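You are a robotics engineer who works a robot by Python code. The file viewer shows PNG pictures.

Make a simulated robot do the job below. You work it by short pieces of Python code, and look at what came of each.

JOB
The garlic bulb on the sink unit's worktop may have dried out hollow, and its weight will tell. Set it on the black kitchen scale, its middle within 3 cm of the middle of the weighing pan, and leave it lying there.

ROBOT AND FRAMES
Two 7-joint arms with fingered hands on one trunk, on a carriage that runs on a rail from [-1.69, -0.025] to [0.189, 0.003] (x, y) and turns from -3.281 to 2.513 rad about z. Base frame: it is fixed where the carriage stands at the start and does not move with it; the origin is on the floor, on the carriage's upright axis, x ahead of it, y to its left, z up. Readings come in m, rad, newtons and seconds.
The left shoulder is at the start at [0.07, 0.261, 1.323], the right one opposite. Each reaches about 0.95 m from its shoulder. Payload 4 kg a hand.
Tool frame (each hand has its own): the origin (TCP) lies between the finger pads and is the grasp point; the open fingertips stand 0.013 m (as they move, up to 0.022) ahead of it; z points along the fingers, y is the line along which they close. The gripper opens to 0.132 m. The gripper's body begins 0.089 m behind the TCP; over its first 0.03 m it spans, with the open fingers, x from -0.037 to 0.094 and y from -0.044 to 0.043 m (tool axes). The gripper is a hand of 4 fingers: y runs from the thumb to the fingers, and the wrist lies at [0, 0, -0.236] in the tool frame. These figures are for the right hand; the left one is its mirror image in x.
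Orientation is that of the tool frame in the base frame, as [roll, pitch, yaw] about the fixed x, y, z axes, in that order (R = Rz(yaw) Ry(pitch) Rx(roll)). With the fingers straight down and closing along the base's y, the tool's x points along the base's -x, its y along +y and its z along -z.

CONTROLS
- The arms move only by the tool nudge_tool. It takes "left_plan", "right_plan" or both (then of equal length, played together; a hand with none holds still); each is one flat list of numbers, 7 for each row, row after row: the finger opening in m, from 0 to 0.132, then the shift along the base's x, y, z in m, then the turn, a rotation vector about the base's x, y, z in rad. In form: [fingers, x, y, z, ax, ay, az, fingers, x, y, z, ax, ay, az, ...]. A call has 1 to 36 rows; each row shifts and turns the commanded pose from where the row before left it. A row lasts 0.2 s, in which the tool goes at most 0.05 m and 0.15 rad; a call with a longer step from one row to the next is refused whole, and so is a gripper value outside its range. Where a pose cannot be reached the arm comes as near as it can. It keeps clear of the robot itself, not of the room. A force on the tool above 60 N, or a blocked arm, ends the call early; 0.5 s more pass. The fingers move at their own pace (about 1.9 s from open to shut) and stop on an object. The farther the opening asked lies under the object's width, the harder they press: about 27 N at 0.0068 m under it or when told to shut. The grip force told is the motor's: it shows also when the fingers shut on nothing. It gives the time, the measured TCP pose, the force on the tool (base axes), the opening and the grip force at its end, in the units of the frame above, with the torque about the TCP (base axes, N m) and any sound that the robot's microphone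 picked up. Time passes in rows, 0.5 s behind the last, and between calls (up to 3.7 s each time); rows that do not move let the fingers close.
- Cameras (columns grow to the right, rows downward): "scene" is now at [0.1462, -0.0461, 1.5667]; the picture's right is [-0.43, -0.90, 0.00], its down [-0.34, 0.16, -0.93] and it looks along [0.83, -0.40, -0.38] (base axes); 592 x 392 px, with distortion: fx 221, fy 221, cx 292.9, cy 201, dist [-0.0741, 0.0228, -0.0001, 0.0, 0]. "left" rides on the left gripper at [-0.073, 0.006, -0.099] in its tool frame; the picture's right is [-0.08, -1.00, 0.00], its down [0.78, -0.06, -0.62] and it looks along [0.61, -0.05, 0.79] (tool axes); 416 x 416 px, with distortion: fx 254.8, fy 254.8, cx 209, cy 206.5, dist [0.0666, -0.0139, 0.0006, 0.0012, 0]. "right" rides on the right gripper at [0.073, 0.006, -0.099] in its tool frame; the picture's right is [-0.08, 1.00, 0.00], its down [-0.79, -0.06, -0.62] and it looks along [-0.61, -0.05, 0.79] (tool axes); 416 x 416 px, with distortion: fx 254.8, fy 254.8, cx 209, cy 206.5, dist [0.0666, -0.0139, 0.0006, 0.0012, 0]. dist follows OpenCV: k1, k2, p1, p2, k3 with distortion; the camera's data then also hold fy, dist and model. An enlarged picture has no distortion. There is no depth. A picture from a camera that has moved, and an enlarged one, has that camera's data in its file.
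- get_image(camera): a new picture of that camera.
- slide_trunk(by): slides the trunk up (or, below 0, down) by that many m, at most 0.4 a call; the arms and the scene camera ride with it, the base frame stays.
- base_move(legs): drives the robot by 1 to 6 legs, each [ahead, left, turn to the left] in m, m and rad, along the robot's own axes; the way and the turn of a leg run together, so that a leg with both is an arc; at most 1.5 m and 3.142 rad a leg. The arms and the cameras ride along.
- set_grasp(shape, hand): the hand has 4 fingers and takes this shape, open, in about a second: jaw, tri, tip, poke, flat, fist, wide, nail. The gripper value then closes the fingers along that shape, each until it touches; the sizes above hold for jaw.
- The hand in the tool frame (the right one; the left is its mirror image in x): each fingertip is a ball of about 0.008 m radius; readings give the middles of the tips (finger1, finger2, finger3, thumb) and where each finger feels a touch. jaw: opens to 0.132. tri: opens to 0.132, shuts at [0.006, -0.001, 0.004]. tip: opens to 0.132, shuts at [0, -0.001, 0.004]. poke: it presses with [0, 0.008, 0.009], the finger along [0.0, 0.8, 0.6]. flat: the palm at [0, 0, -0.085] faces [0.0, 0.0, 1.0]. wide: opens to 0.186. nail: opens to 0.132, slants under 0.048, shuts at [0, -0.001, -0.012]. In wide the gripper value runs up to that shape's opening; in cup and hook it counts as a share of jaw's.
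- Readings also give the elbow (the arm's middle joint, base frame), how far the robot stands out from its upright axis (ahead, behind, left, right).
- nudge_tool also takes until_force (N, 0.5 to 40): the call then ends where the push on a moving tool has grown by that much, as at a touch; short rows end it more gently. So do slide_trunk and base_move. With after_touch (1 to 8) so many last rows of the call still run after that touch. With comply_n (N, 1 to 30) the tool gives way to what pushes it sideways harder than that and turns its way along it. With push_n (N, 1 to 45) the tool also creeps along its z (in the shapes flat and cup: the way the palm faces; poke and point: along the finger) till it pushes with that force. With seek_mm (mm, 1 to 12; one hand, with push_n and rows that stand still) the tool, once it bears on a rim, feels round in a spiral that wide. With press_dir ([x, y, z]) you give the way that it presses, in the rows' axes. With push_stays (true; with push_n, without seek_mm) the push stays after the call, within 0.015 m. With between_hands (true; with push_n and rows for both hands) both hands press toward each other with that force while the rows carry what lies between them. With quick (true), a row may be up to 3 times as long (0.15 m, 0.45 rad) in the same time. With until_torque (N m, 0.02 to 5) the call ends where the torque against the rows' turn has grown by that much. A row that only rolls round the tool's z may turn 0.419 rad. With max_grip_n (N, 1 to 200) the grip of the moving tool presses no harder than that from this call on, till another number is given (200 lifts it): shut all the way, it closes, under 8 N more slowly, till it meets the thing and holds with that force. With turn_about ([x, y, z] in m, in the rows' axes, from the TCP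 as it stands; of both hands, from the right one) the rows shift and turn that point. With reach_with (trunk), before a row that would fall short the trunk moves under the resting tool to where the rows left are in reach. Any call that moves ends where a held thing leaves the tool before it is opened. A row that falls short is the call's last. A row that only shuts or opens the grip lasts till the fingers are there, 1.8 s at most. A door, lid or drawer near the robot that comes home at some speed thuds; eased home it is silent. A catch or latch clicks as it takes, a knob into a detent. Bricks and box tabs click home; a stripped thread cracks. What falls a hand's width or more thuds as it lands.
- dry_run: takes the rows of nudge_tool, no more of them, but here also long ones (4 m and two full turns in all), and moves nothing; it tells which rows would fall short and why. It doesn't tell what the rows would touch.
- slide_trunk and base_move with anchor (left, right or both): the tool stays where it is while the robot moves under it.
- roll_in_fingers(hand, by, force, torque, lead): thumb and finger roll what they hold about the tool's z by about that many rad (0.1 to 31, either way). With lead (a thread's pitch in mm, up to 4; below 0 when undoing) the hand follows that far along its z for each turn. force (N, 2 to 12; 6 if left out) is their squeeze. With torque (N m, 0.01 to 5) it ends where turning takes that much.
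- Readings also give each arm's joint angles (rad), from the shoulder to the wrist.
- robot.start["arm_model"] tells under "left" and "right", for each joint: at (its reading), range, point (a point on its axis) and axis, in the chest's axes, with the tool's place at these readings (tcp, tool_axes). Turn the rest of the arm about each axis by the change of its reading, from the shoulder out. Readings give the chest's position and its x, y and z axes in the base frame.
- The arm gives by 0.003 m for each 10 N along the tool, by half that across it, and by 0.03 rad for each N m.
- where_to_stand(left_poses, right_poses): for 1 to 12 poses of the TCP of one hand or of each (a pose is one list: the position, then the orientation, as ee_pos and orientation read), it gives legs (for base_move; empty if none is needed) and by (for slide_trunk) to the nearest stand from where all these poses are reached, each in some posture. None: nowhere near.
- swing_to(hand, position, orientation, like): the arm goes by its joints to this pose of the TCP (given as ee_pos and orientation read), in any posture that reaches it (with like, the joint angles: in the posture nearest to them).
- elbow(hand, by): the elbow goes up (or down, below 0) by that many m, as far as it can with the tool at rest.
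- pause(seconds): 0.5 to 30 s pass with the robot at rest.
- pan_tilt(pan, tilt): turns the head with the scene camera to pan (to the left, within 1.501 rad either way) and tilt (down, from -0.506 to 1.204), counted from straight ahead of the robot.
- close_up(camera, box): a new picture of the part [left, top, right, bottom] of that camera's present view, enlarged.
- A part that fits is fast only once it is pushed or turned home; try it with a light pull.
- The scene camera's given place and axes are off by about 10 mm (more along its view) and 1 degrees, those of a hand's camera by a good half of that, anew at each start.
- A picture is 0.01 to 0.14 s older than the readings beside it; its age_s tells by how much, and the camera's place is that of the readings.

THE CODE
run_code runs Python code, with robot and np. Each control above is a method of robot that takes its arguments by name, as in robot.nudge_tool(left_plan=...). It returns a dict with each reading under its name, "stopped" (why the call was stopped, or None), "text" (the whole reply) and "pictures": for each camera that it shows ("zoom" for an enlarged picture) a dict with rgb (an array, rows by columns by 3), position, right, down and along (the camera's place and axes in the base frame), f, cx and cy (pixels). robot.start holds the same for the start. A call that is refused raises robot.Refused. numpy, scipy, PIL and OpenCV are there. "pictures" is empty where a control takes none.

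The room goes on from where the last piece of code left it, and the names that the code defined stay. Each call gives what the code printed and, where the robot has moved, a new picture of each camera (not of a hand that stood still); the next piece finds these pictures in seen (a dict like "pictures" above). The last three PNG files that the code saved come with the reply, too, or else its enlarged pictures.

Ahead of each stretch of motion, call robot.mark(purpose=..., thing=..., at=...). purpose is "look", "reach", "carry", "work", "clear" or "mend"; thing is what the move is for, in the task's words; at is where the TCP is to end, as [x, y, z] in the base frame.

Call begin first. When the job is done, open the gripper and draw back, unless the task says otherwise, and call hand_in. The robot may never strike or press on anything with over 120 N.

Request:
begin()

```text
The code runs in /workdir/runs/start0.
time: 0.0
left_ee_pos: [0.5584, -0.0092, 1.2074]
left_orientation: [-3.141, -0.001, -3.141]
left_ft_force: [0.6, 0.6, 0.1]
left_torque: [0.02, 0.01, 0.0]
left_grip_width: 0.1317
left_gripper_force: 0.0
left_shape: jaw
left_fingertips: [[-0.0231, 0.0741, 0.0057], [-0.0001, 0.0744, 0.0052], [0.0228, 0.0742, 0.0047], [-0.0001, -0.0761, 0.0045]]
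left_joint angles: [1.784, 0.182, -1.562, 1.25, -1.388, 1.681, -0.49]
left_elbow: [0.4337, 0.2976, 1.3984]
right_ee_pos: [0.3548, -0.4339, 1.1566]
right_orientation: [3.141, 0.0, -3.141]
right_ft_force: [-0.4, -0.6, -0.1]
right_torque: [0.02, 0.01, -0.01]
right_grip_width: 0.1319
right_gripper_force: 0.0
right_shape: jaw
right_fingertips: [[0.0224, 0.0742, 0.004], [-0.0008, 0.0737, 0.005], [-0.0233, 0.0736, 0.0047], [-0.0004, -0.0751, 0.0044]]
right_joint angles: [0.056, 2.241, -0.326, 2.152, -1.075, 1.04, 1.881]
right_elbow: [0.0863, -0.559, 1.5502]
trunk travel left (down, up): [-0.8, 0.14]
robot x, y, heading: [-0.0005, 0.003, -0.0]
stands out: [0.664, 1.902, 0.366, 0.638]
chest position: [-0.0005, 0.0004, 1.3218]
chest axes: [[1.0, 0.0, 0.0], [0.0, 1.0, 0.0], [0.0, 0.0, 1.0]]
head pan, tilt: [-0.447, 0.389]
at 0 s; pictures: scene, right, left
```

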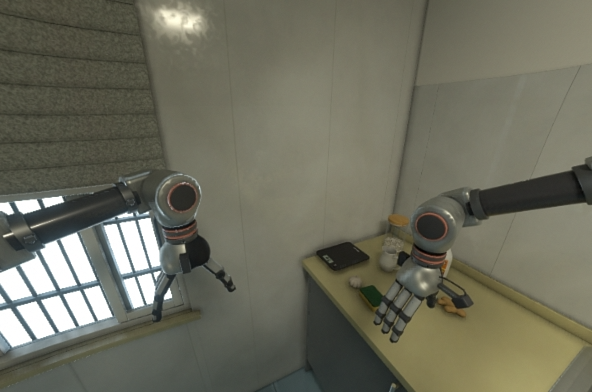

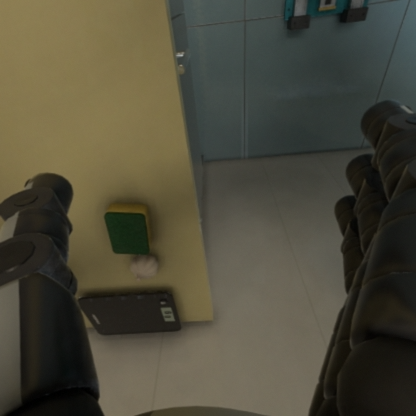

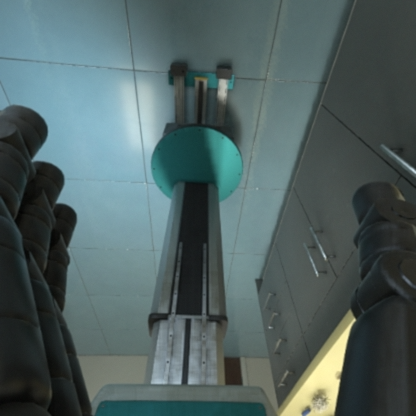

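```python
import cv2, json
from PIL import Image
print(robot.start.keys())
for k,v in robot.start['pictures'].items():
    print(k,{a:(b if a!='rgb' else b.shape) for a,b in v.items()})
z1=robot.close_up(camera='scene',box=[300,215,420,325])
print(z1['text'])
z1=z1['pictures']['zoom']
print({a:(b if a!='rgb' else b.shape) for a,b in z1.items()})
z2=robot.close_up(camera='right',box=[60,190,220,350])
z2=z2['pictures']['zoom']
print({a:(b if a!='rgb' else b.shape) for a,b in z2.items()})
print(robot.start['arm_model'])
```

```text
dict_keys(['stopped', 'text', 'time', 'left_ee_pos', 'left_orientation', 'left_ft_force', 'left_torque', 'left_grip_width', 'left_gripper_force', 'left_shape', 'left_fingertips', 'left_joint angles', 'left_elbow', 'right_ee_pos', 'right_orientation', 'right_ft_force', 'right_torque', 'right_grip_width', 'right_gripper_force', 'right_shape', 'right_fingertips', 'right_joint angles', 'right_elbow', 'trunk travel left (down, up)', 'robot x, y, heading', 'stands out', 'chest position', 'chest axes', 'head pan, tilt', 'pictures', 'arm_model'])
scene {'position': array([ 0.1462, -0.0461,  1.5667]), 'right': array([-0.432 , -0.9019,  0.    ]), 'down': array([-0.3427,  0.1642, -0.925 ]), 'along': array([ 0.8342, -0.3996, -0.38  ]), 'f': 221.0, 'cx': 292.9, 'cy': 201.0, 'fy': 221.0, 'dist': array([-0.0741,  0.0228, -0.0001,  0.    ,  0.    ]), 'model': 'radial', 'age_s': 0.032, 'rgb': (392, 592, 3)}
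right {'position': array([ 0.2818, -0.4289,  1.2564]), 'right': array([0.0781, 0.9969, 0.0014]), 'down': array([ 0.7851, -0.0624,  0.6163]), 'along': array([ 0.6144, -0.0471, -0.7875]), 'f': 254.8, 'cx': 209.0, 'cy': 206.5, 'fy': 254.8, 'dist': array([ 0.0666, -0.0139,  0.0006,  0.0012,  0.    ]), 'model': 'radial', 'age_s': 0.046, 'rgb': (416, 416, 3)}
left {'position': array([ 0.6305, -0.0014,  1.3064]), 'right': array([ 0.0783, -0.997 , -0.0014]), 'down': array([-0.7847, -0.0624,  0.6167]), 'along': array([-0.6149, -0.0472, -0.7872]), 'f': 254.8, 'cx': 209.0, 'cy': 206.5, 'fy': 254.8, 'dist': array([ 0.0666, -0.0139,  0.0006,  0.0012,  0.    ]), 'model': 'radial', 'age_s': 0.044, 'rgb': (416, 416, 3)}
3.40 times; it has an f, cx and cy of its own
{'position': array([ 0.1462, -0.0461,  1.5667]), 'right': array([-0.432 , -0.9019,  0.    ]), 'down': array([-0.3427,  0.1642, -0.925 ]), 'along': array([ 0.8342, -0.3996, -0.38  ]), 'f': 752.5, 'cx': 58.1, 'cy': -47.8, 'age_s': 0.032, 'rgb': (393, 592, 3)}
{'position': array([ 0.2818, -0.4289,  1.2564]), 'right': array([0.0781, 0.9969, 0.0014]), 'down': array([ 0.7851, -0.0624,  0.6163]), 'along': array([ 0.6144, -0.0471, -0.7875]), 'f': 674.1, 'cx': 386.8, 'cy': 43.7, 'age_s': 0.046, 'rgb': (416, 416, 3)}
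{'left': {'at': [1.78338, 0.18064, -1.5612, 1.24896, -1.38666, 1.68145, -0.49079], 'range': [[-1.15192, 2.96706], [-0.40143, 2.56563], [-2.56563, 2.56563], [0.03491, 2.51327], [-2.86234, 2.86234], [-2.00713, 2.00713], [-3.00197, 3.00197]], 'point': [[0.07, 0.1879, 0.0], [0.07, 0.261, 0.0], [0.1775, 0.2811, 0.0232], [0.4337, 0.2971, 0.0788], [0.5101, 0.2196, 0.0962], [0.5584, -0.0079, 0.121], [0.5584, -0.0079, 0.066]], 'axis': [[0.0, -1.0, 0.0], [-0.211, 0.0, 0.9775], [-0.9616, -0.1797, -0.2076], [0.2127, -0.0094, -0.9771], [-0.4688, 0.8764, -0.1105], [0.8818, 0.4717, 0.0001], [0.0, 0.0, 1.0]], 'slides': [False, False, False, False, False, False, False], 'tcp': [0.5584, -0.0079, -0.1153], 'tool_axes': [[-1.0, -0.0005, 0.0], [-0.0005, 1.0, 0.0], [0.0, 0.0, -1.0]]}, 'right': {'at': [0.05533, 2.24118, -0.32655, 2.15164, -1.07547, 1.03987, 1.88059], 'range': [[-1.15192, 2.96706], [-0.40143, 2.56563], [-2.56563, 2.56563], [0.03491, 2.51327], [-2.86234, 2.86234], [-2.00713, 2.00713], [-3.00197, 3.00197]], 'point': [[0.07, -0.188, 0.0], [0.07, -0.2611, 0.0], [0.0662, -0.3487, 0.0693], [0.0873, -0.5593, 0.2249], [0.1897, -0.5554, 0.1842], [0.3544, -0.4345, 0.0704], [0.3544, -0.4345, 0.0154]], 'axis': [[0.0, -1.0, 0.0], [-0.9985, 0.0, -0.0553], [-0.0344, -0.7836, 0.6203], [0.2793, 0.5884, 0.7588], [0.8211, 0.2634, -0.5064], [-0.3053, 0.9523, 0.0003], [-0.0001, 0.0002, -1.0]], 'slides': [False, False, False, False, False, False, False], 'tcp': [0.3544, -0.4345, -0.1659], 'tool_axes': [[-1.0, -0.0004, 0.0001], [-0.0004, 1.0, 0.0002], [-0.0001, 0.0002, -1.0]]}}
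at 0 s; pictures: 002_zoom.png, 003_zoom.png
```

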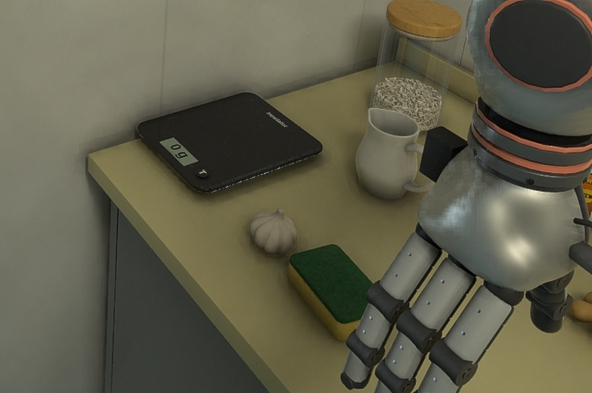

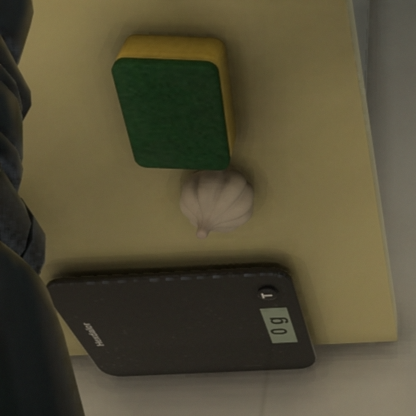

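```python
def ray(p,u,v):
    if 'dist' in p and p.get('dist') is not None:
        K=np.array([[p['f'],0,p['cx']],[0,p.get('fy',p['f']),p['cy']],[0,0,1]])
        x,y=cv2.undistortPoints(np.array([[[u,v]]],float),K,np.array(p['dist'],float))[0,0]
    else:
        x=(u-p['cx'])/p['f'];y=(v-p['cy'])/p['f']
    d=np.array(p['along'])+x*np.array(p['right'])+y*np.array(p['down'])
    return np.array(p['position']),d/np.linalg.norm(d)
def tri(*obs):
    A=np.zeros((3,3));b=np.zeros(3);rs=[]
    for p,u,v in obs:
        o,d=ray(p,u,v);M=np.eye(3)-np.outer(d,d);A+=M;b+=M@o;rs.append((o,M))
    X=np.linalg.solve(A,b)
    return X,[float(np.linalg.norm(M@(X-o))) for o,M in rs]
def onz(p,u,v,z):
    o,d=ray(p,u,v);return o+d*(z-o[2])/d[2]
def proj(p,X):
    q=np.array(X)-p['position'];c=np.array([q@p['right'],q@p['down'],q@p['along']])
    if 'dist' in p:
        K=np.array([[p['f'],0,p['cx']],[0,p.get('fy',p['f']),p['cy']],[0,0,1]])
        return cv2.projectPoints(c.reshape(1,3),np.zeros(3),np.zeros(3),K,np.array(p['dist'],float))[0][0,0]
    return np.array([p['cx']+p['f']*c[0]/c[2],p['cy']+p['f']*c[1]/c[2]])
np.set_printoptions(precision=4,suppress=True)
for n,a,b in [('garlic tip',(280,211),(202,234)),('garlic mid',(273,233),(217,201)),('T',(203,174),(267,294)),('disp',(178,151),(279,325)),('logo',(277,119),(94,334)),('corner',(88,155),(397,341))]:
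    print(n,tri((z1,*a),(z2,*b)))
def big(p,name,s=2):
    Image.fromarray(p['rgb']).resize((p['rgb'].shape[1]*s,p['rgb'].shape[0]*s),Image.BICUBIC).save(name)
a1=robot.close_up(camera='scene',box=[305,232,395,302])['pictures']['zoom']
a2=robot.close_up(camera='right',box=[70,235,200,345])['pictures']['zoom']
big(a1,'a1.png');big(a2,'a2.png')
```

```text
garlic tip (array([ 0.6668, -0.5857,  0.9585]), [0.007498538521350091, 0.007498538521350432])
garlic mid (array([ 0.67  , -0.5822,  0.9258]), [0.008369021503428073, 0.008369021503427825])
T (array([ 0.7864, -0.5653,  0.9325]), [0.007874718759493532, 0.007874718759493691])
disp (array([ 0.8449, -0.5662,  0.928 ]), [0.0073994032609763, 0.007399403260976419])
logo (array([ 0.8336, -0.7295,  0.9368]), [0.006800337148684904, 0.006800337148685015])
corner (array([ 0.9146, -0.4637,  0.9088]), [0.008633175319930068, 0.008633175319930252])
at 0 s; pictures: a1.png, a2.png
```

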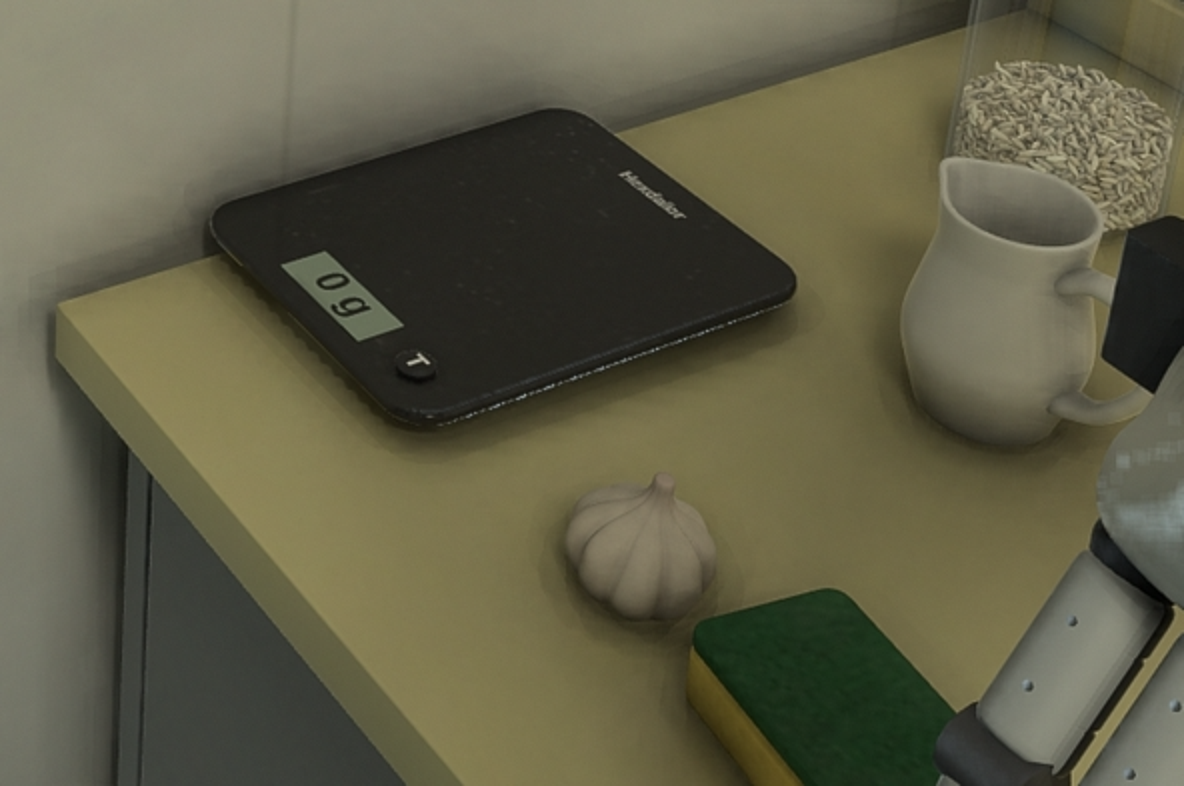

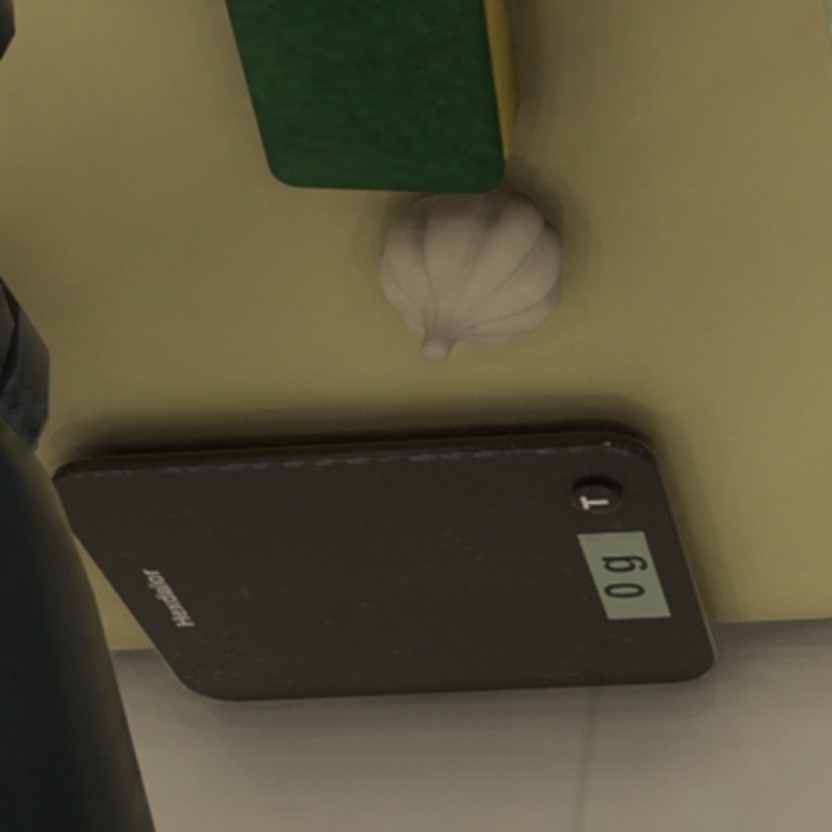

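```python
from scipy.spatial.transform import Rotation as Rot
def h(u,v): return ((u+.5)/2-.5,(v+.5)/2-.5)
pts={'tip':((664,481),(434,351)),'T':((417,361),(595,500)),'d1':((281,265),(669,617)),'d2':((326,251),(608,619)),'d3':((404,325),(578,534)),'d4':((358,342),(644,531)),
'logoH':((624,176),(185,622)),'logor':((684,216),(149,572)),'corner':((58,304),(None,None)),'sp1':((697,628),(497,187)),'sp2':((838,590),(280,181))}
for n,(a,b) in pts.items():
    if b[0] is None: continue
    print(n,tri((a1,*h(*a)),(a2,*h(*b))))
for z in (0.92,0.93):
    print('z',z)
    for n,a in dict(c1=(200,212),c2=(562,100),c3=(808,283),c4=(420,428)).items(): print(n,onz(a1,*h(*a),z))
    for n,a in dict(c1=(722,680),c2=(205,700),c3=(48,474),c4=(645,446)).items(): print(n,onz(a2,*h(*a),z))
print('jug',onz(a1,*h(995,400),0.905))
for u in (382,562): print(onz(a2,*h(u,265),0.928))
for a in ((566,538),(717,558)): print(onz(a1,*h(*a),0.928))
S=robot.start['pictures']['scene']
for a in ((165,185),(145,60),(200,312),(0,200)):
    o,d=ray(S,*a);print('wall',a,o+d*(0.92-o[0])/d[0])
def pose(p,tilt=0,yaw=0):
    R=Rot.from_euler('z',yaw)*Rot.from_euler('y',-tilt)*Rot.from_euler('xyz',[np.pi,0,np.pi])
    return list(p)+list(R.as_euler('xyz')),R
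for t in (0,0.2,0.35):
    P=[pose([0.67,-0.582,0.925],t)[0],pose([0.67,-0.582,1.03],t)[0],pose([0.83,-0.64,0.95],t)[0],pose([0.83,-0.64,1.03],t)[0]]
    print(t,pose([0,0,0],t)[1].as_matrix()[:,2],robot.where_to_stand(right_poses=P)['text'])
```

```text
tip (array([ 0.6671, -0.5866,  0.9588]), [0.007001759619870907, 0.007001759619870833])
T (array([ 0.7905, -0.567 ,  0.9312]), [0.007093938367875629, 0.007093938367875549])
d1 (array([ 0.873 , -0.5541,  0.9292]), [0.007870042614778926, 0.007870042614779136])
d2 (array([ 0.8717, -0.577 ,  0.9299]), [0.007666737168948276, 0.007666737168948281])
d3 (array([ 0.814 , -0.5776,  0.9295]), [0.007244180367034714, 0.007244180367035085])
d4 (array([ 0.8137, -0.5539,  0.9294]), [0.007499138178551204, 0.007499138178550785])
logoH (array([ 0.8532, -0.7303,  0.9349]), [0.007853532003702998, 0.007853532003702838])
logor (array([ 0.8113, -0.728 ,  0.9395]), [0.0070733497809789495, 0.007073349780978625])
sp1 (array([ 0.6201, -0.562 ,  0.94  ]), [0.006671101408327755, 0.00667110140832788])
sp2 (array([ 0.611 , -0.6195,  0.9417]), [0.007054932671934282, 0.007054932671933947])
z 0.92
c1 [ 0.9239 -0.5402  0.92  ]
c2 [ 0.9271 -0.7504  0.92  ]
c3 [ 0.7633 -0.7537  0.92  ]
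c4 [ 0.7592 -0.5443  0.92  ]
c1 [ 0.9552 -0.551   0.92  ]
c2 [ 0.9546 -0.7689  0.92  ]
c3 [ 0.7875 -0.7694  0.92  ]
c4 [ 0.7875 -0.5544  0.92  ]
z 0.93
c1 [ 0.9119 -0.5325  0.93  ]
c2 [ 0.9151 -0.7395  0.93  ]
c3 [ 0.7537 -0.7427  0.93  ]
c4 [ 0.7498 -0.5366  0.93  ]
c1 [ 0.9352 -0.5474  0.93  ]
c2 [ 0.9346 -0.7588  0.93  ]
c3 [ 0.7725 -0.7593  0.93  ]
c4 [ 0.7725 -0.5507  0.93  ]
jug [ 0.6838 -0.7831  0.905 ]
[ 0.6741 -0.6155  0.928 ]
[ 0.6785 -0.5606  0.928 ]
[ 0.678  -0.5513  0.928 ]
[ 0.6456 -0.595   0.928 ]
wall (165, 185) [0.92   0.039  1.3507]
wall (145, 60) [0.92   0.0247 1.7029]
wall (200, 312) [0.92   0.0234 0.7795]
wall (0, 200) [0.92   0.4192 1.3652]
0 [ 0.  0. -1.] legs: [[0.1867, 0.0028, 0.0], [0.0, 0.0, 0.524]]
by: -0.1
0.2 [ 0.1987  0.     -0.9801] legs: [[0.1867, 0.0028, 0.0], [0.0, 0.0, 0.262]]
by: -0.1
0.35 [ 0.3429  0.     -0.9394] legs: [[0.1867, 0.0028, 0.0], [0.0, 0.0, 0.262]]
by: -0.1
at 0 s; pictures: scene
```

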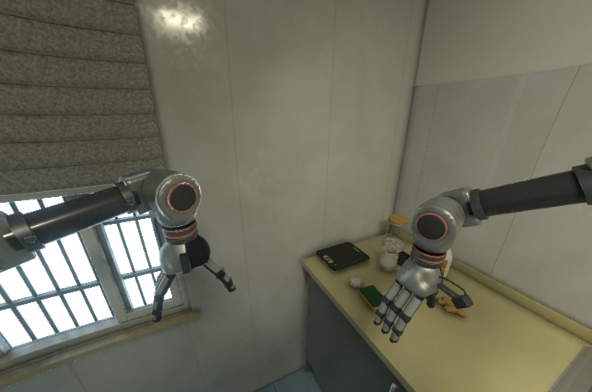

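```python
robot.mark(purpose='reach',thing='garlic bulb',at=[0.67,-0.583,0.932])
r=robot.base_move(legs=[[0.175,0.0,0.3]])
print(r['text'])
robot.mark(purpose='look',thing='garlic bulb and kitchen scale',at=[float(x) for x in r['right_ee_pos']])
r=robot.pan_tilt(pan=-1.15,tilt=0.7)
print(r['text'])
```

```text
time: 2.1
left_ee_pos: [0.7109, 0.16, 1.2078]
left_orientation: [-3.141, 0.0, -2.843]
left_ft_force: [0.6, 0.6, 0.7]
left_torque: [-0.03, 0.0, 0.0]
left_grip_width: 0.1317
left_gripper_force: 0.1
left_shape: jaw
left_fingertips: [[-0.0231, 0.0741, 0.0057], [-0.0001, 0.0744, 0.0052], [0.0228, 0.0742, 0.0047], [-0.0001, -0.0761, 0.0045]]
left_joint angles: [1.784, 0.182, -1.562, 1.248, -1.386, 1.682, -0.49]
left_elbow: [0.5031, 0.4125, 1.4028]
right_ee_pos: [0.6424, -0.3085, 1.1572]
right_orientation: [3.141, 0.001, -2.844]
right_ft_force: [0.0, -0.1, 0.3]
right_torque: [0.0, -0.01, 0.0]
right_grip_width: 0.1319
right_gripper_force: 0.1
right_shape: jaw
right_fingertips: [[0.0224, 0.0742, 0.004], [-0.0008, 0.0737, 0.005], [-0.0233, 0.0736, 0.0047], [-0.0004, -0.0751, 0.0044]]
right_joint angles: [0.056, 2.241, -0.326, 2.152, -1.075, 1.04, 1.88]
right_elbow: [0.4203, -0.5073, 1.5468]
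trunk travel left (down, up): [-0.8, 0.14]
robot x, y, heading: [0.1773, 0.0028, 0.296]
stands out: [0.664, 2.027, 0.697, 0.638]
chest position: [0.1747, 0.0023, 1.3226]
chest axes: [[0.9559, 0.2938, -0.0001], [-0.2938, 0.9559, 0.0], [0.0001, 0.0, 1.0]]
head pan, tilt: [-0.447, 0.389]
time: 3.6
left_ee_pos: [0.7106, 0.1599, 1.2079]
left_orientation: [-3.141, 0.0, -2.843]
left_ft_force: [0.5, -0.3, -0.2]
left_torque: [0.0, -0.01, -0.01]
left_grip_width: 0.1317
left_gripper_force: 0.1
left_shape: jaw
left_fingertips: [[-0.0231, 0.0741, 0.0057], [-0.0001, 0.0744, 0.0052], [0.0228, 0.0742, 0.0047], [-0.0001, -0.0761, 0.0045]]
left_joint angles: [1.784, 0.182, -1.562, 1.25, -1.388, 1.681, -0.49]
left_elbow: [0.5031, 0.4125, 1.4028]
right_ee_pos: [0.6422, -0.3086, 1.1573]
right_orientation: [3.141, 0.001, -2.844]
right_ft_force: [0.3, 0.3, -0.7]
right_torque: [-0.01, 0.0, 0.01]
right_grip_width: 0.1319
right_gripper_force: 0.1
right_shape: jaw
right_fingertips: [[0.0224, 0.0742, 0.004], [-0.0008, 0.0737, 0.005], [-0.0233, 0.0736, 0.0047], [-0.0004, -0.0751, 0.0044]]
right_joint angles: [0.056, 2.241, -0.326, 2.152, -1.075, 1.04, 1.881]
right_elbow: [0.4218, -0.5053, 1.5495]
trunk travel left (down, up): [-0.8, 0.14]
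robot x, y, heading: [0.1772, 0.0028, 0.296]
stands out: [0.663, 2.027, 0.697, 0.638]
chest position: [0.1745, 0.0023, 1.3226]
chest axes: [[0.9559, 0.2938, 0.0], [-0.2938, 0.9559, 0.0], [0.0, 0.0, 1.0]]
head pan, tilt: [-1.148, 0.7]
at 4 s; pictures: scene, right, left
```

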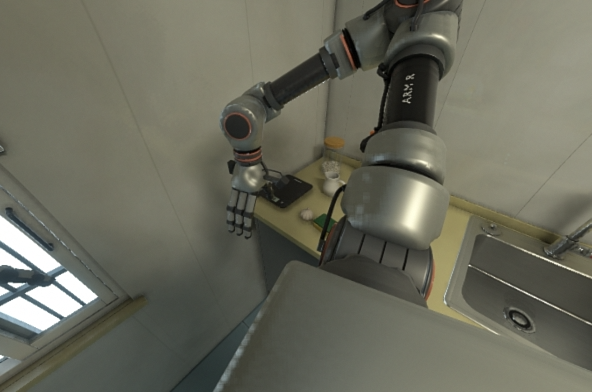

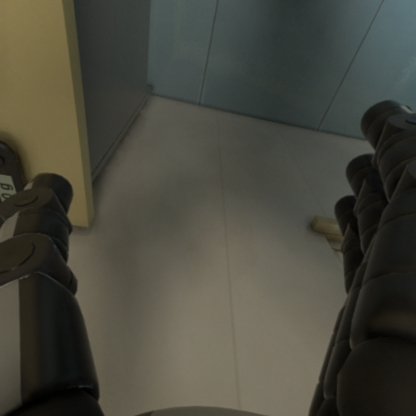

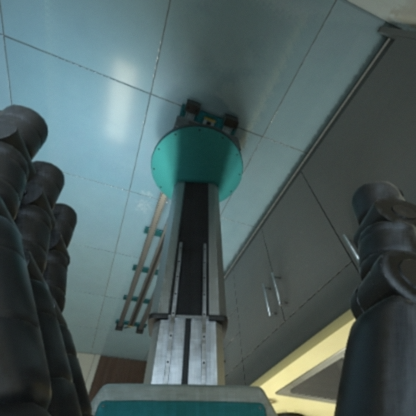

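```python
b1=robot.close_up(camera='scene',box=[255,160,354,235])['pictures']['zoom']
big(b1,'b1.png')
last=r
def cur(r):
    return np.array(r['right_ee_pos']),Rot.from_euler('xyz',r['right_orientation'])
def path(p0,R0,way,g0):
    # way: list of (pos,R,grip,nrows); eased straight pieces
    rows=[]
    for p,R,g,n in way:
        d=np.array(p)-p0;w=(R*R0.inv()).as_rotvec()
        for i in range(n):
            rows+= [g0+(g-g0)*(i+1)/n]+list(d/n)+list(w/n)
        p0,R0,g0=np.array(p),R,g
    return [float(x) for x in rows]
RG=pose([0,0,0],0.2,-0.15)[1]
p0,R0=cur(last)
pl=path(p0,R0,[([0.655,-0.58,1.03],RG,0.1,8),([0.67,-0.583,0.932],RG,0.1,4),([0.67,-0.583,1.0],RG,0.1,3),([0.843,-0.648,1.0],RG,0.1,5),([0.843,-0.648,0.955],RG,0.1,2),([0.80,-0.64,1.08],RG,0.1,4)],0.132)
print(robot.dry_run(right_plan=pl)['text'])
```

```text
every row is in reach
right fingertips at the last pose, as now bent (base frame): [[0.789, -0.564, 1.07], [0.812, -0.567, 1.075], [0.834, -0.57, 1.079], [0.789, -0.714, 1.076]]
at 4 s; pictures: scene, b1.png
```

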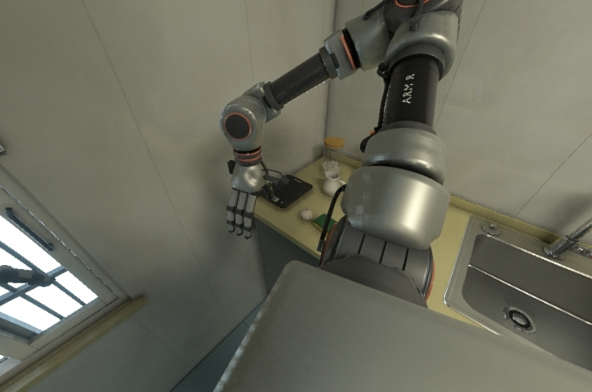

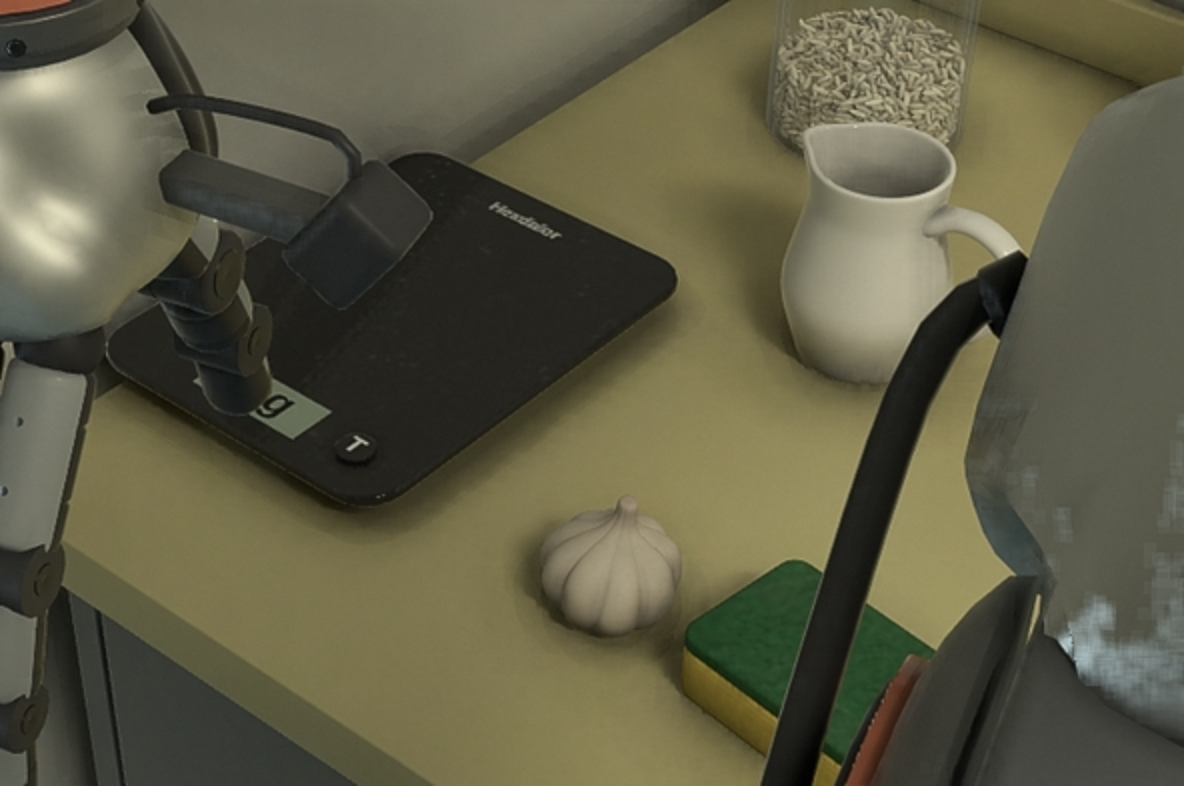

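```python
print(tri((a1,*h(664,481)),(a2,*h(434,351)),(b1,*h(627,502))))
def smooth(p0,R0,ctrl,R1,g0,g1,n):
    # Bezier through control points, eased
    C=[np.array(p0)]+[np.array(c) for c in ctrl]
    def B(t):
        P=C[:]
        while len(P)>1: P=[(1-t)*a+t*b for a,b in zip(P[:-1],P[1:])]
        return P[0]
    ts=np.linspace(0,1,n+1); s=0.4*ts+0.6*(3*ts**2-2*ts**3)
    w=(R1*R0.inv()).as_rotvec();rows=[]
    for i in range(n):
        rows+=[g0+(g1-g0)*(i+1)/n]+list(B(s[i+1])-B(s[i]))+list(w*(s[i+1]-s[i]))
    return [float(x) for x in rows]
pre=[0.654,-0.581,1.015]
pl=smooth(p0,R0,[[0.645,-0.55,1.13],pre],RG,0.132,0.095,11)
print(np.linalg.norm(np.array(pl).reshape(-1,7)[:,1:4],axis=1))
robot.mark(purpose='reach',thing='garlic bulb',at=pre)
last=robot.nudge_tool(right_plan=pl)
print(last['text'])
```

```text
(array([ 0.6716, -0.5878,  0.9531]), [0.005326674778222954, 0.009118133095618569, 0.004649045066157251])
[0.024  0.0337 0.0392 0.041  0.0396 0.0363 0.0319 0.0272 0.0226 0.0177
 0.012 ]
time: 6.1
left_ee_pos: [0.7109, 0.1597, 1.2079]
left_orientation: [-3.141, 0.0, -2.843]
left_ft_force: [-0.2, -0.3, 0.0]
left_torque: [0.0, 0.01, -0.01]
left_grip_width: 0.1317
left_gripper_force: 0.1
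left_shape: jaw
left_fingertips: [[-0.0231, 0.0741, 0.0057], [-0.0001, 0.0744, 0.0052], [0.0228, 0.0742, 0.0047], [-0.0001, -0.0761, 0.0045]]
left_joint angles: [1.784, 0.182, -1.56, 1.25, -1.388, 1.681, -0.49]
left_elbow: [0.5031, 0.4125, 1.4028]
right_ee_pos: [0.6535, -0.5815, 1.0144]
right_orientation: [3.137, 0.2, 2.995]
right_ft_force: [0.0, -0.3, -0.7]
right_torque: [-0.01, 0.01, 0.01]
right_grip_width: 0.0947
right_gripper_force: 0.1
right_shape: jaw
right_fingertips: [[0.0228, 0.055, 0.0052], [-0.0005, 0.0543, 0.0058], [-0.0233, 0.0545, 0.0069], [0.0001, -0.0548, 0.0045]]
right_joint angles: [0.513, 2.08, -1.325, 1.737, -1.115, 0.625, 1.553]
right_elbow: [0.3516, -0.5701, 1.4607]
right joints allow a turn about the tool's z of: [3.491, -4.712]
trunk travel left (down, up): [-0.8, 0.14]
robot x, y, heading: [0.1773, 0.0028, 0.296]
stands out: [0.664, 2.027, 0.697, 0.791]
chest position: [0.1748, 0.002, 1.3226]
chest axes: [[0.9559, 0.2938, -0.0001], [-0.2938, 0.9559, 0.0003], [0.0002, -0.0002, 1.0]]
head pan, tilt: [-1.148, 0.7]
at 6 s; pictures: scene, right
```

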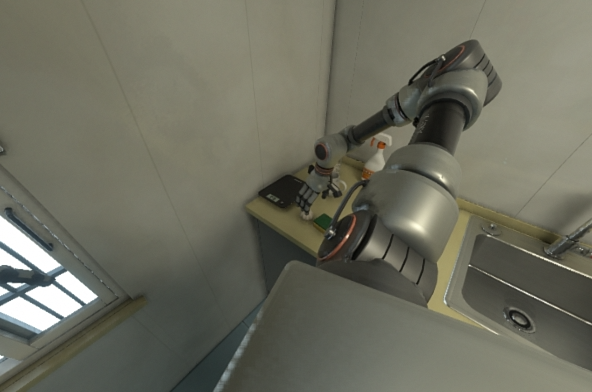

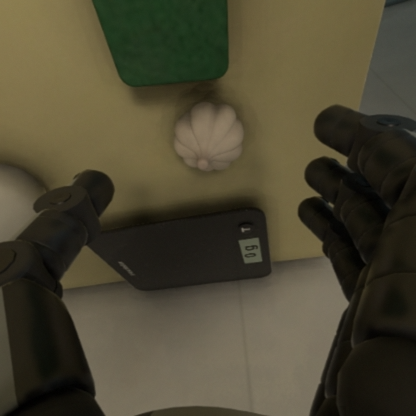

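```python
c0=seen['right']
c2=robot.close_up(camera='right',box=[140,60,280,200])['pictures']['zoom']
c3=robot.close_up(camera='right',box=[80,140,290,350])['pictures']['zoom']
c1=robot.close_up(camera='scene',box=[250,165,349,235])['pictures']['zoom']
big(c1,'c1.png');big(c2,'c2.png');big(c3,'c3.png')
print(c0['position'],c0['along'])
```

```text
[ 0.5647 -0.5626  1.0982] [ 0.7429 -0.1553 -0.6511]
at 6 s; pictures: c1.png, c2.png, c3.png
```

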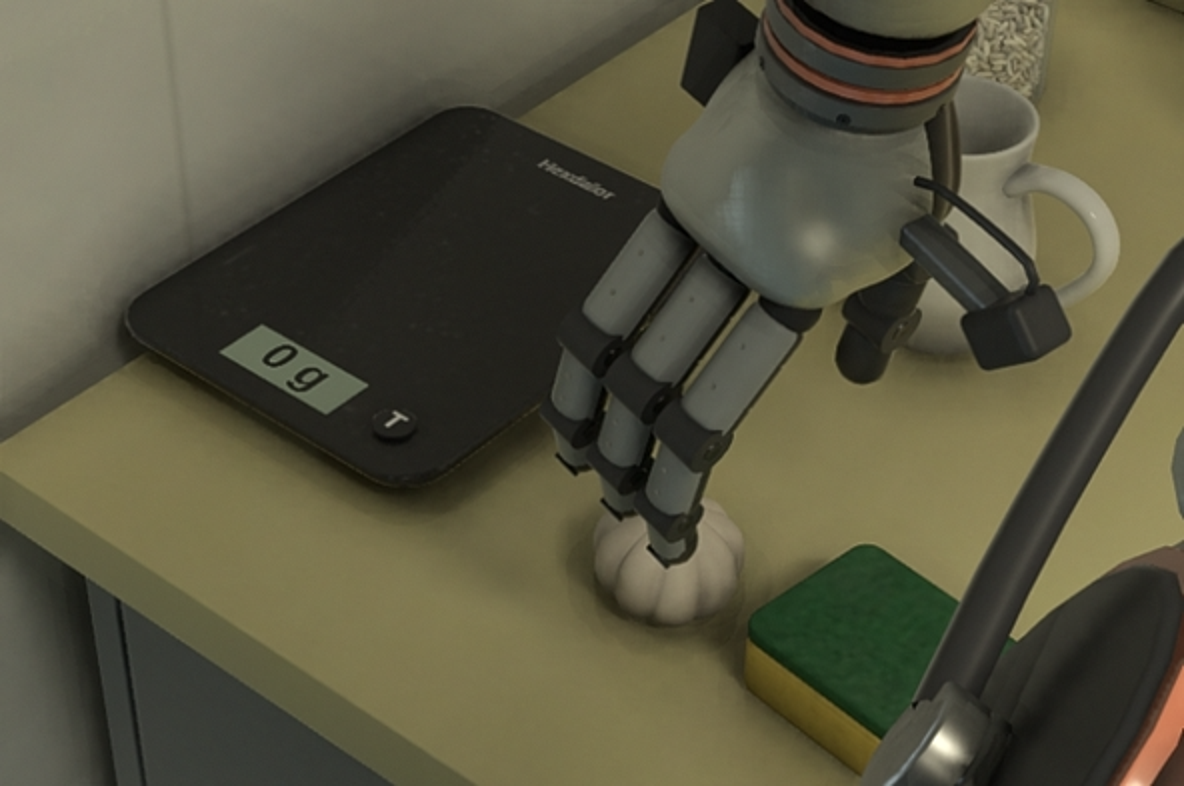

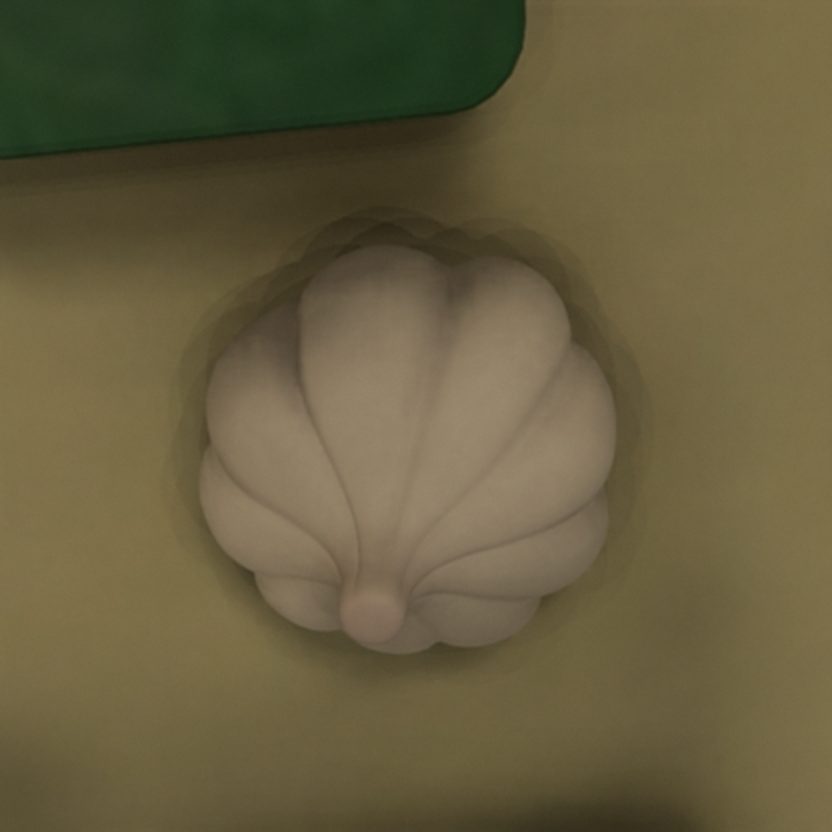

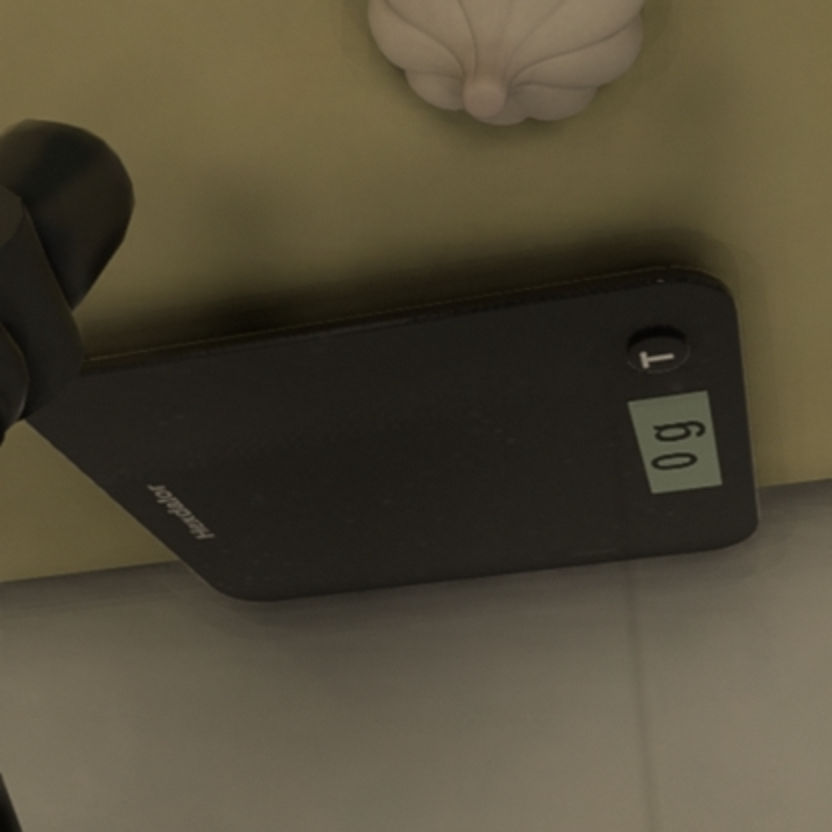

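```python
from scipy.optimize import least_squares
obs={
'tip':[(a1,'s',664,481),(a2,'r',434,351),(b1,'s',627,502),(c2,'r',372,616)],
'mid':[(a1,'s',641,549),(a2,'r',471,268),(b1,'s',611,569),(c2,'r',408,449)],
'T':[(a1,'s',417,361),(a2,'r',595,501),(b1,'s',356,444),(c1,'s',395,420),(c3,'r',656,358)],
'd1':[(a1,'s',281,265),(a2,'r',669,617),(c1,'s',220,352),(c3,'r',722,485)],
'd2':[(a1,'s',326,251),(a2,'r',608,619),(c1,'s',262,324),(c3,'r',652,493)],
'd3':[(a1,'s',404,325),(a2,'r',578,534),(b1,'s',332,411),(c1,'s',369,385),(c3,'r',628,402)],
'd4':[(a1,'s',358,342),(a2,'r',644,531),(b1,'s',293,439),(c1,'s',329,415),(c3,'r',707,391)],
'lH':[(a1,'s',624,176),(a2,'r',185,623),(b1,'s',494,207),(c1,'s',543,164),(c3,'r',204,536)],
'lr':[(a1,'s',684,216),(a2,'r',149,572),(b1,'s',558,236),(c1,'s',611,195),(c3,'r',155,486)],
}
def corr(p,e):
    M=np.array([p['right'],p['down'],p['along']]).T
    q=dict(p);q['position']=p['position']+M@e[:3]
    M2=M@Rot.from_rotvec(e[3:]).as_matrix()
    q['right'],q['down'],q['along']=M2.T
    return q
def fit(obs):
    names=list(obs)
    X0=np.concatenate([tri(*[(p,*h(u,v)) for p,c,u,v in obs[n]])[0] for n in names])
    def res(x):
        E={'s':x[:6],'r':x[6:12]};out=list(x[:6]/np.array([.006,.006,.01,.012,.012,.012]))+list(x[6:12]/np.array([.004,.004,.006,.007,.007,.007]))
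        for i,n in enumerate(names):
            X=x[12+3*i:15+3*i]
            for p,c,u,v in obs[n]:
                o,d=ray(corr(p,E[c]),*h(u,v));q=X-o
                out+=list((q-d*(q@d))/(0.003 if n=='mid' else 0.0012))
        return np.array(out)
    s=least_squares(res,np.concatenate([np.zeros(12),X0]))
    cov=np.linalg.inv(s.jac.T@s.jac);sd=np.sqrt(np.diag(cov))
    print('cost',s.cost,'scene',s.x[:6],'right',s.x[6:12])
    P={}
    for i,n in enumerate(names): P[n]=s.x[12+3*i:15+3*i];print(n,P[n],sd[12+3*i:15+3*i])
    return {'s':s.x[:6],'r':s.x[6:12]},P
E,P=fit(obs)
zs=np.mean([P[k][2] for k in ('d1','d2','d3','d4')]);print(zs)
for n,a in dict(c1=(200,212),c2=(562,100),c3=(808,283),c4=(420,428)).items(): print(n,onz(corr(a1,E['s']),*h(*a),zs))
for a in ((199,490),(616,430),(385,245),(400,654)): print(onz(corr(c2,E['r']),*h(*a),P['mid'][2]))
print('hand only',tri((a2,*h(434,351)),(c2,*h(372,616))),tri((a2,*h(471,268)),(c2,*h(408,449))))
print('table corner',tri((corr(a1,E['s']),*h(58,304)),(corr(z2,E['r']),397,341),(corr(c0,E['r']),325,256)))
print('sponge',onz(corr(c2,E['r']),*h(470,108),0.935),onz(corr(c2,E['r']),*h(0,157),0.935))
```

```text
cost 3.441000795766688 scene [ 0.0004 -0.0014  0.0013  0.0129 -0.0047 -0.0014] right [-0.0008  0.0007  0.0014 -0.0008  0.0071 -0.004 ]
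tip [ 0.6821 -0.591   0.9563] [0.0047 0.0038 0.0052]
mid [ 0.6835 -0.586   0.9241] [0.0058 0.0046 0.0068]
T [ 0.8068 -0.5701  0.9298] [0.0058 0.0038 0.0053]
d1 [ 0.89   -0.5562  0.928 ] [0.0066 0.0038 0.0053]
d2 [ 0.8908 -0.5803  0.9276] [0.0068 0.0039 0.0053]
d3 [ 0.8314 -0.581   0.9274] [0.0061 0.0038 0.0053]
d4 [ 0.8301 -0.5568  0.9278] [0.0059 0.0038 0.0053]
lH [ 0.8817 -0.7428  0.9274] [0.0079 0.0049 0.0054]
lr [ 0.8421 -0.7426  0.9288] [0.0075 0.0049 0.0054]
0.9277121087995959
c1 [ 0.9413 -0.5446  0.9277]
c2 [ 0.947  -0.7577  0.9277]
c3 [ 0.7797 -0.7596  0.9277]
c4 [ 0.7735 -0.5481  0.9277]
[ 0.6817 -0.6148  0.9241]
[ 0.685  -0.5583  0.9241]
[ 0.6534 -0.5824  0.9241]
[ 0.7167 -0.5946  0.9241]
hand only (array([ 0.6759, -0.5913,  0.9606]), [0.0016294774221426475, 0.001629477422142478]) (array([ 0.6741, -0.5859,  0.9319]), [0.0013439222537304251, 0.0013439222537304802])
table corner (array([ 0.93  , -0.4646,  0.9096]), [0.00033310560312254175, 0.0007661015129736081, 0.00047541326407810335])
sponge [ 0.6354 -0.5693  0.935 ] [ 0.6295 -0.6189  0.935 ]
at 6 s; pictures: none, as the robot has not moved
```

```python
G=np.array([0.680,-0.5865,0.933])
pl=smooth(np.array(pre),RG,[[0.672,-0.586,0.98],G],RG,0.095,0.088,6)
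robot.mark(purpose='reach',thing='garlic bulb',at=[float(x) for x in G])
last=robot.nudge_tool(right_plan=pl)
print('\n'.join(l for l in last['text'].split('\n') if not l.startswith('left')))
d1=robot.close_up(camera='scene',box=[265,175,364,245])['pictures']['zoom']
big(d1,'d1.png')
```

```text
time: 7.7
right_ee_pos: [0.6803, -0.5863, 0.9325]
right_orientation: [3.137, 0.199, 2.997]
right_ft_force: [0.3, -0.4, 0.0]
right_torque: [-0.02, 0.02, 0.02]
right_grip_width: 0.0878
right_gripper_force: 0.1
right_shape: jaw
right_fingertips: [[0.022, 0.0513, 0.005], [0.0, 0.0519, 0.005], [-0.0223, 0.0527, 0.0049], [0.001, -0.0531, 0.0042]]
right_joint angles: [0.468, 1.871, -1.349, 1.574, -1.175, 0.55, 1.58]
right_elbow: [0.3963, -0.5816, 1.3976]
right joints allow a turn about the tool's z of: [3.665, -4.538]
trunk travel left (down, up): [-0.8, 0.14]
robot x, y, heading: [0.1773, 0.0028, 0.296]
stands out: [0.664, 2.027, 0.697, 0.804]
chest position: [0.1747, 0.0023, 1.3228]
chest axes: [[0.9559, 0.2938, -0.0001], [-0.2938, 0.9559, 0.0001], [0.0001, 0.0, 1.0]]
head pan, tilt: [-1.148, 0.7]
at 8 s; pictures: scene, right, d1.png
```

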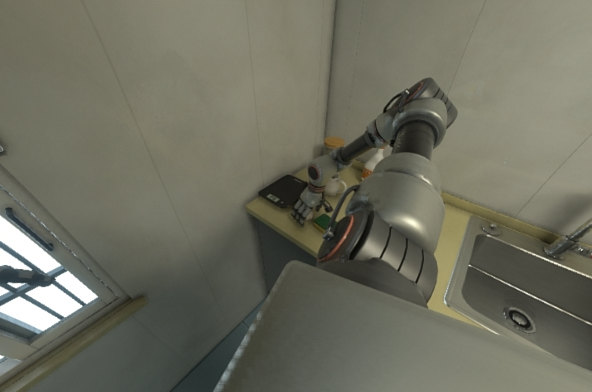

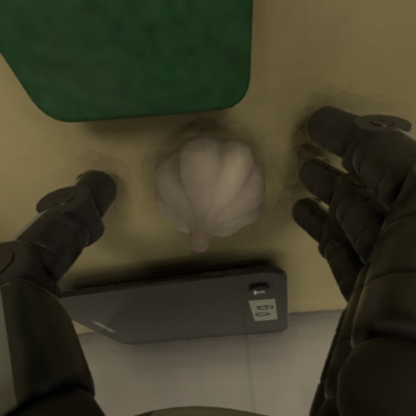

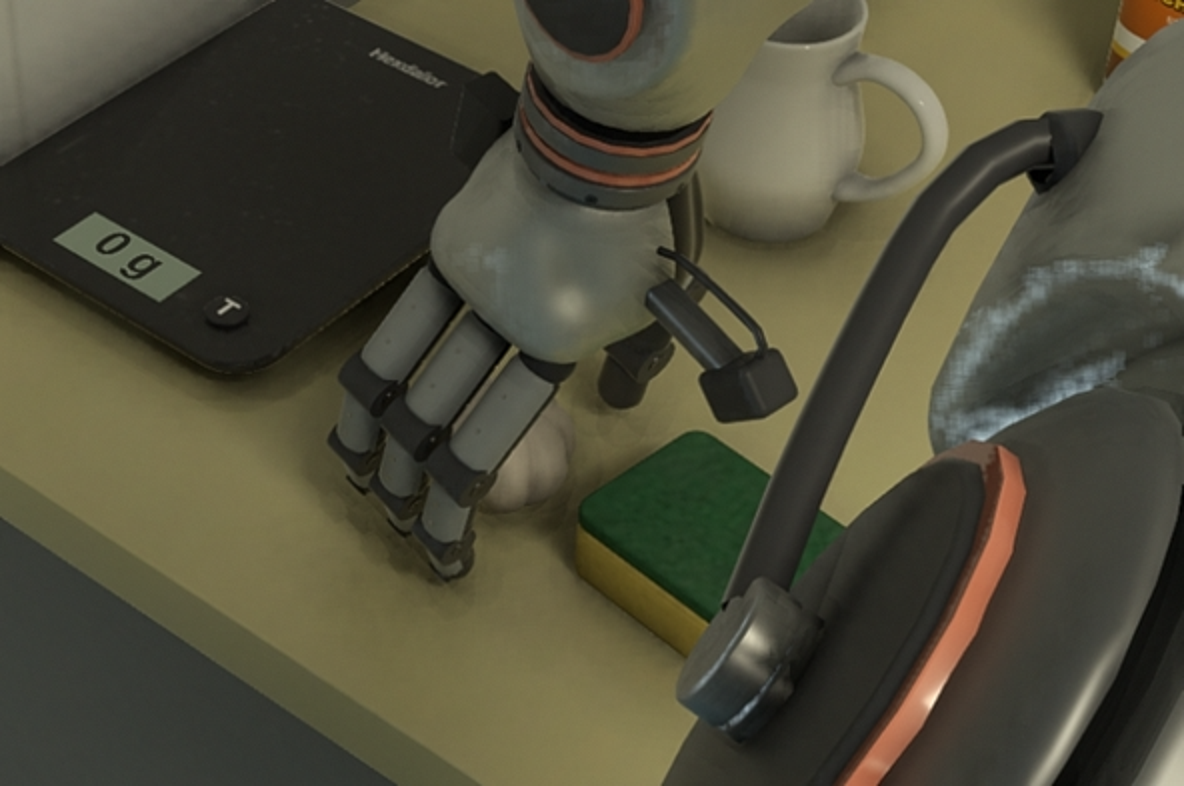

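```python
d0=seen['right']
d2=robot.close_up(camera='right',box=[130,110,290,270])['pictures']['zoom']
d3=robot.close_up(camera='right',box=[60,190,300,415])['pictures']['zoom']
big(d2,'d2.png');big(d3,'d3.png')
p,R=cur(last)
for t in last['right_fingertips']:
    X=p+R.apply(t);print(X,proj(d0,X),proj(corr(d0,E['r']),X),2*proj(corr(d1,E['s']),X))
```

```text
[ 0.6673 -0.5325  0.9235] [323.4312 143.1362] [324.7674 141.1037] [441.1239 541.0566]
[ 0.6887 -0.5351  0.9278] [315.4104 185.8554] [316.1355 184.4302] [399.4681 499.978 ]
[ 0.7104 -0.5374  0.9323] [309.6099 220.5291] [309.8692 219.4979] [357.8125 459.3309]
[ 0.6726 -0.6388  0.9279] [102.5181 198.859 ] [100.7802 196.6703] [612.3936 374.4854]
at 8 s; pictures: d2.png, d3.png
```

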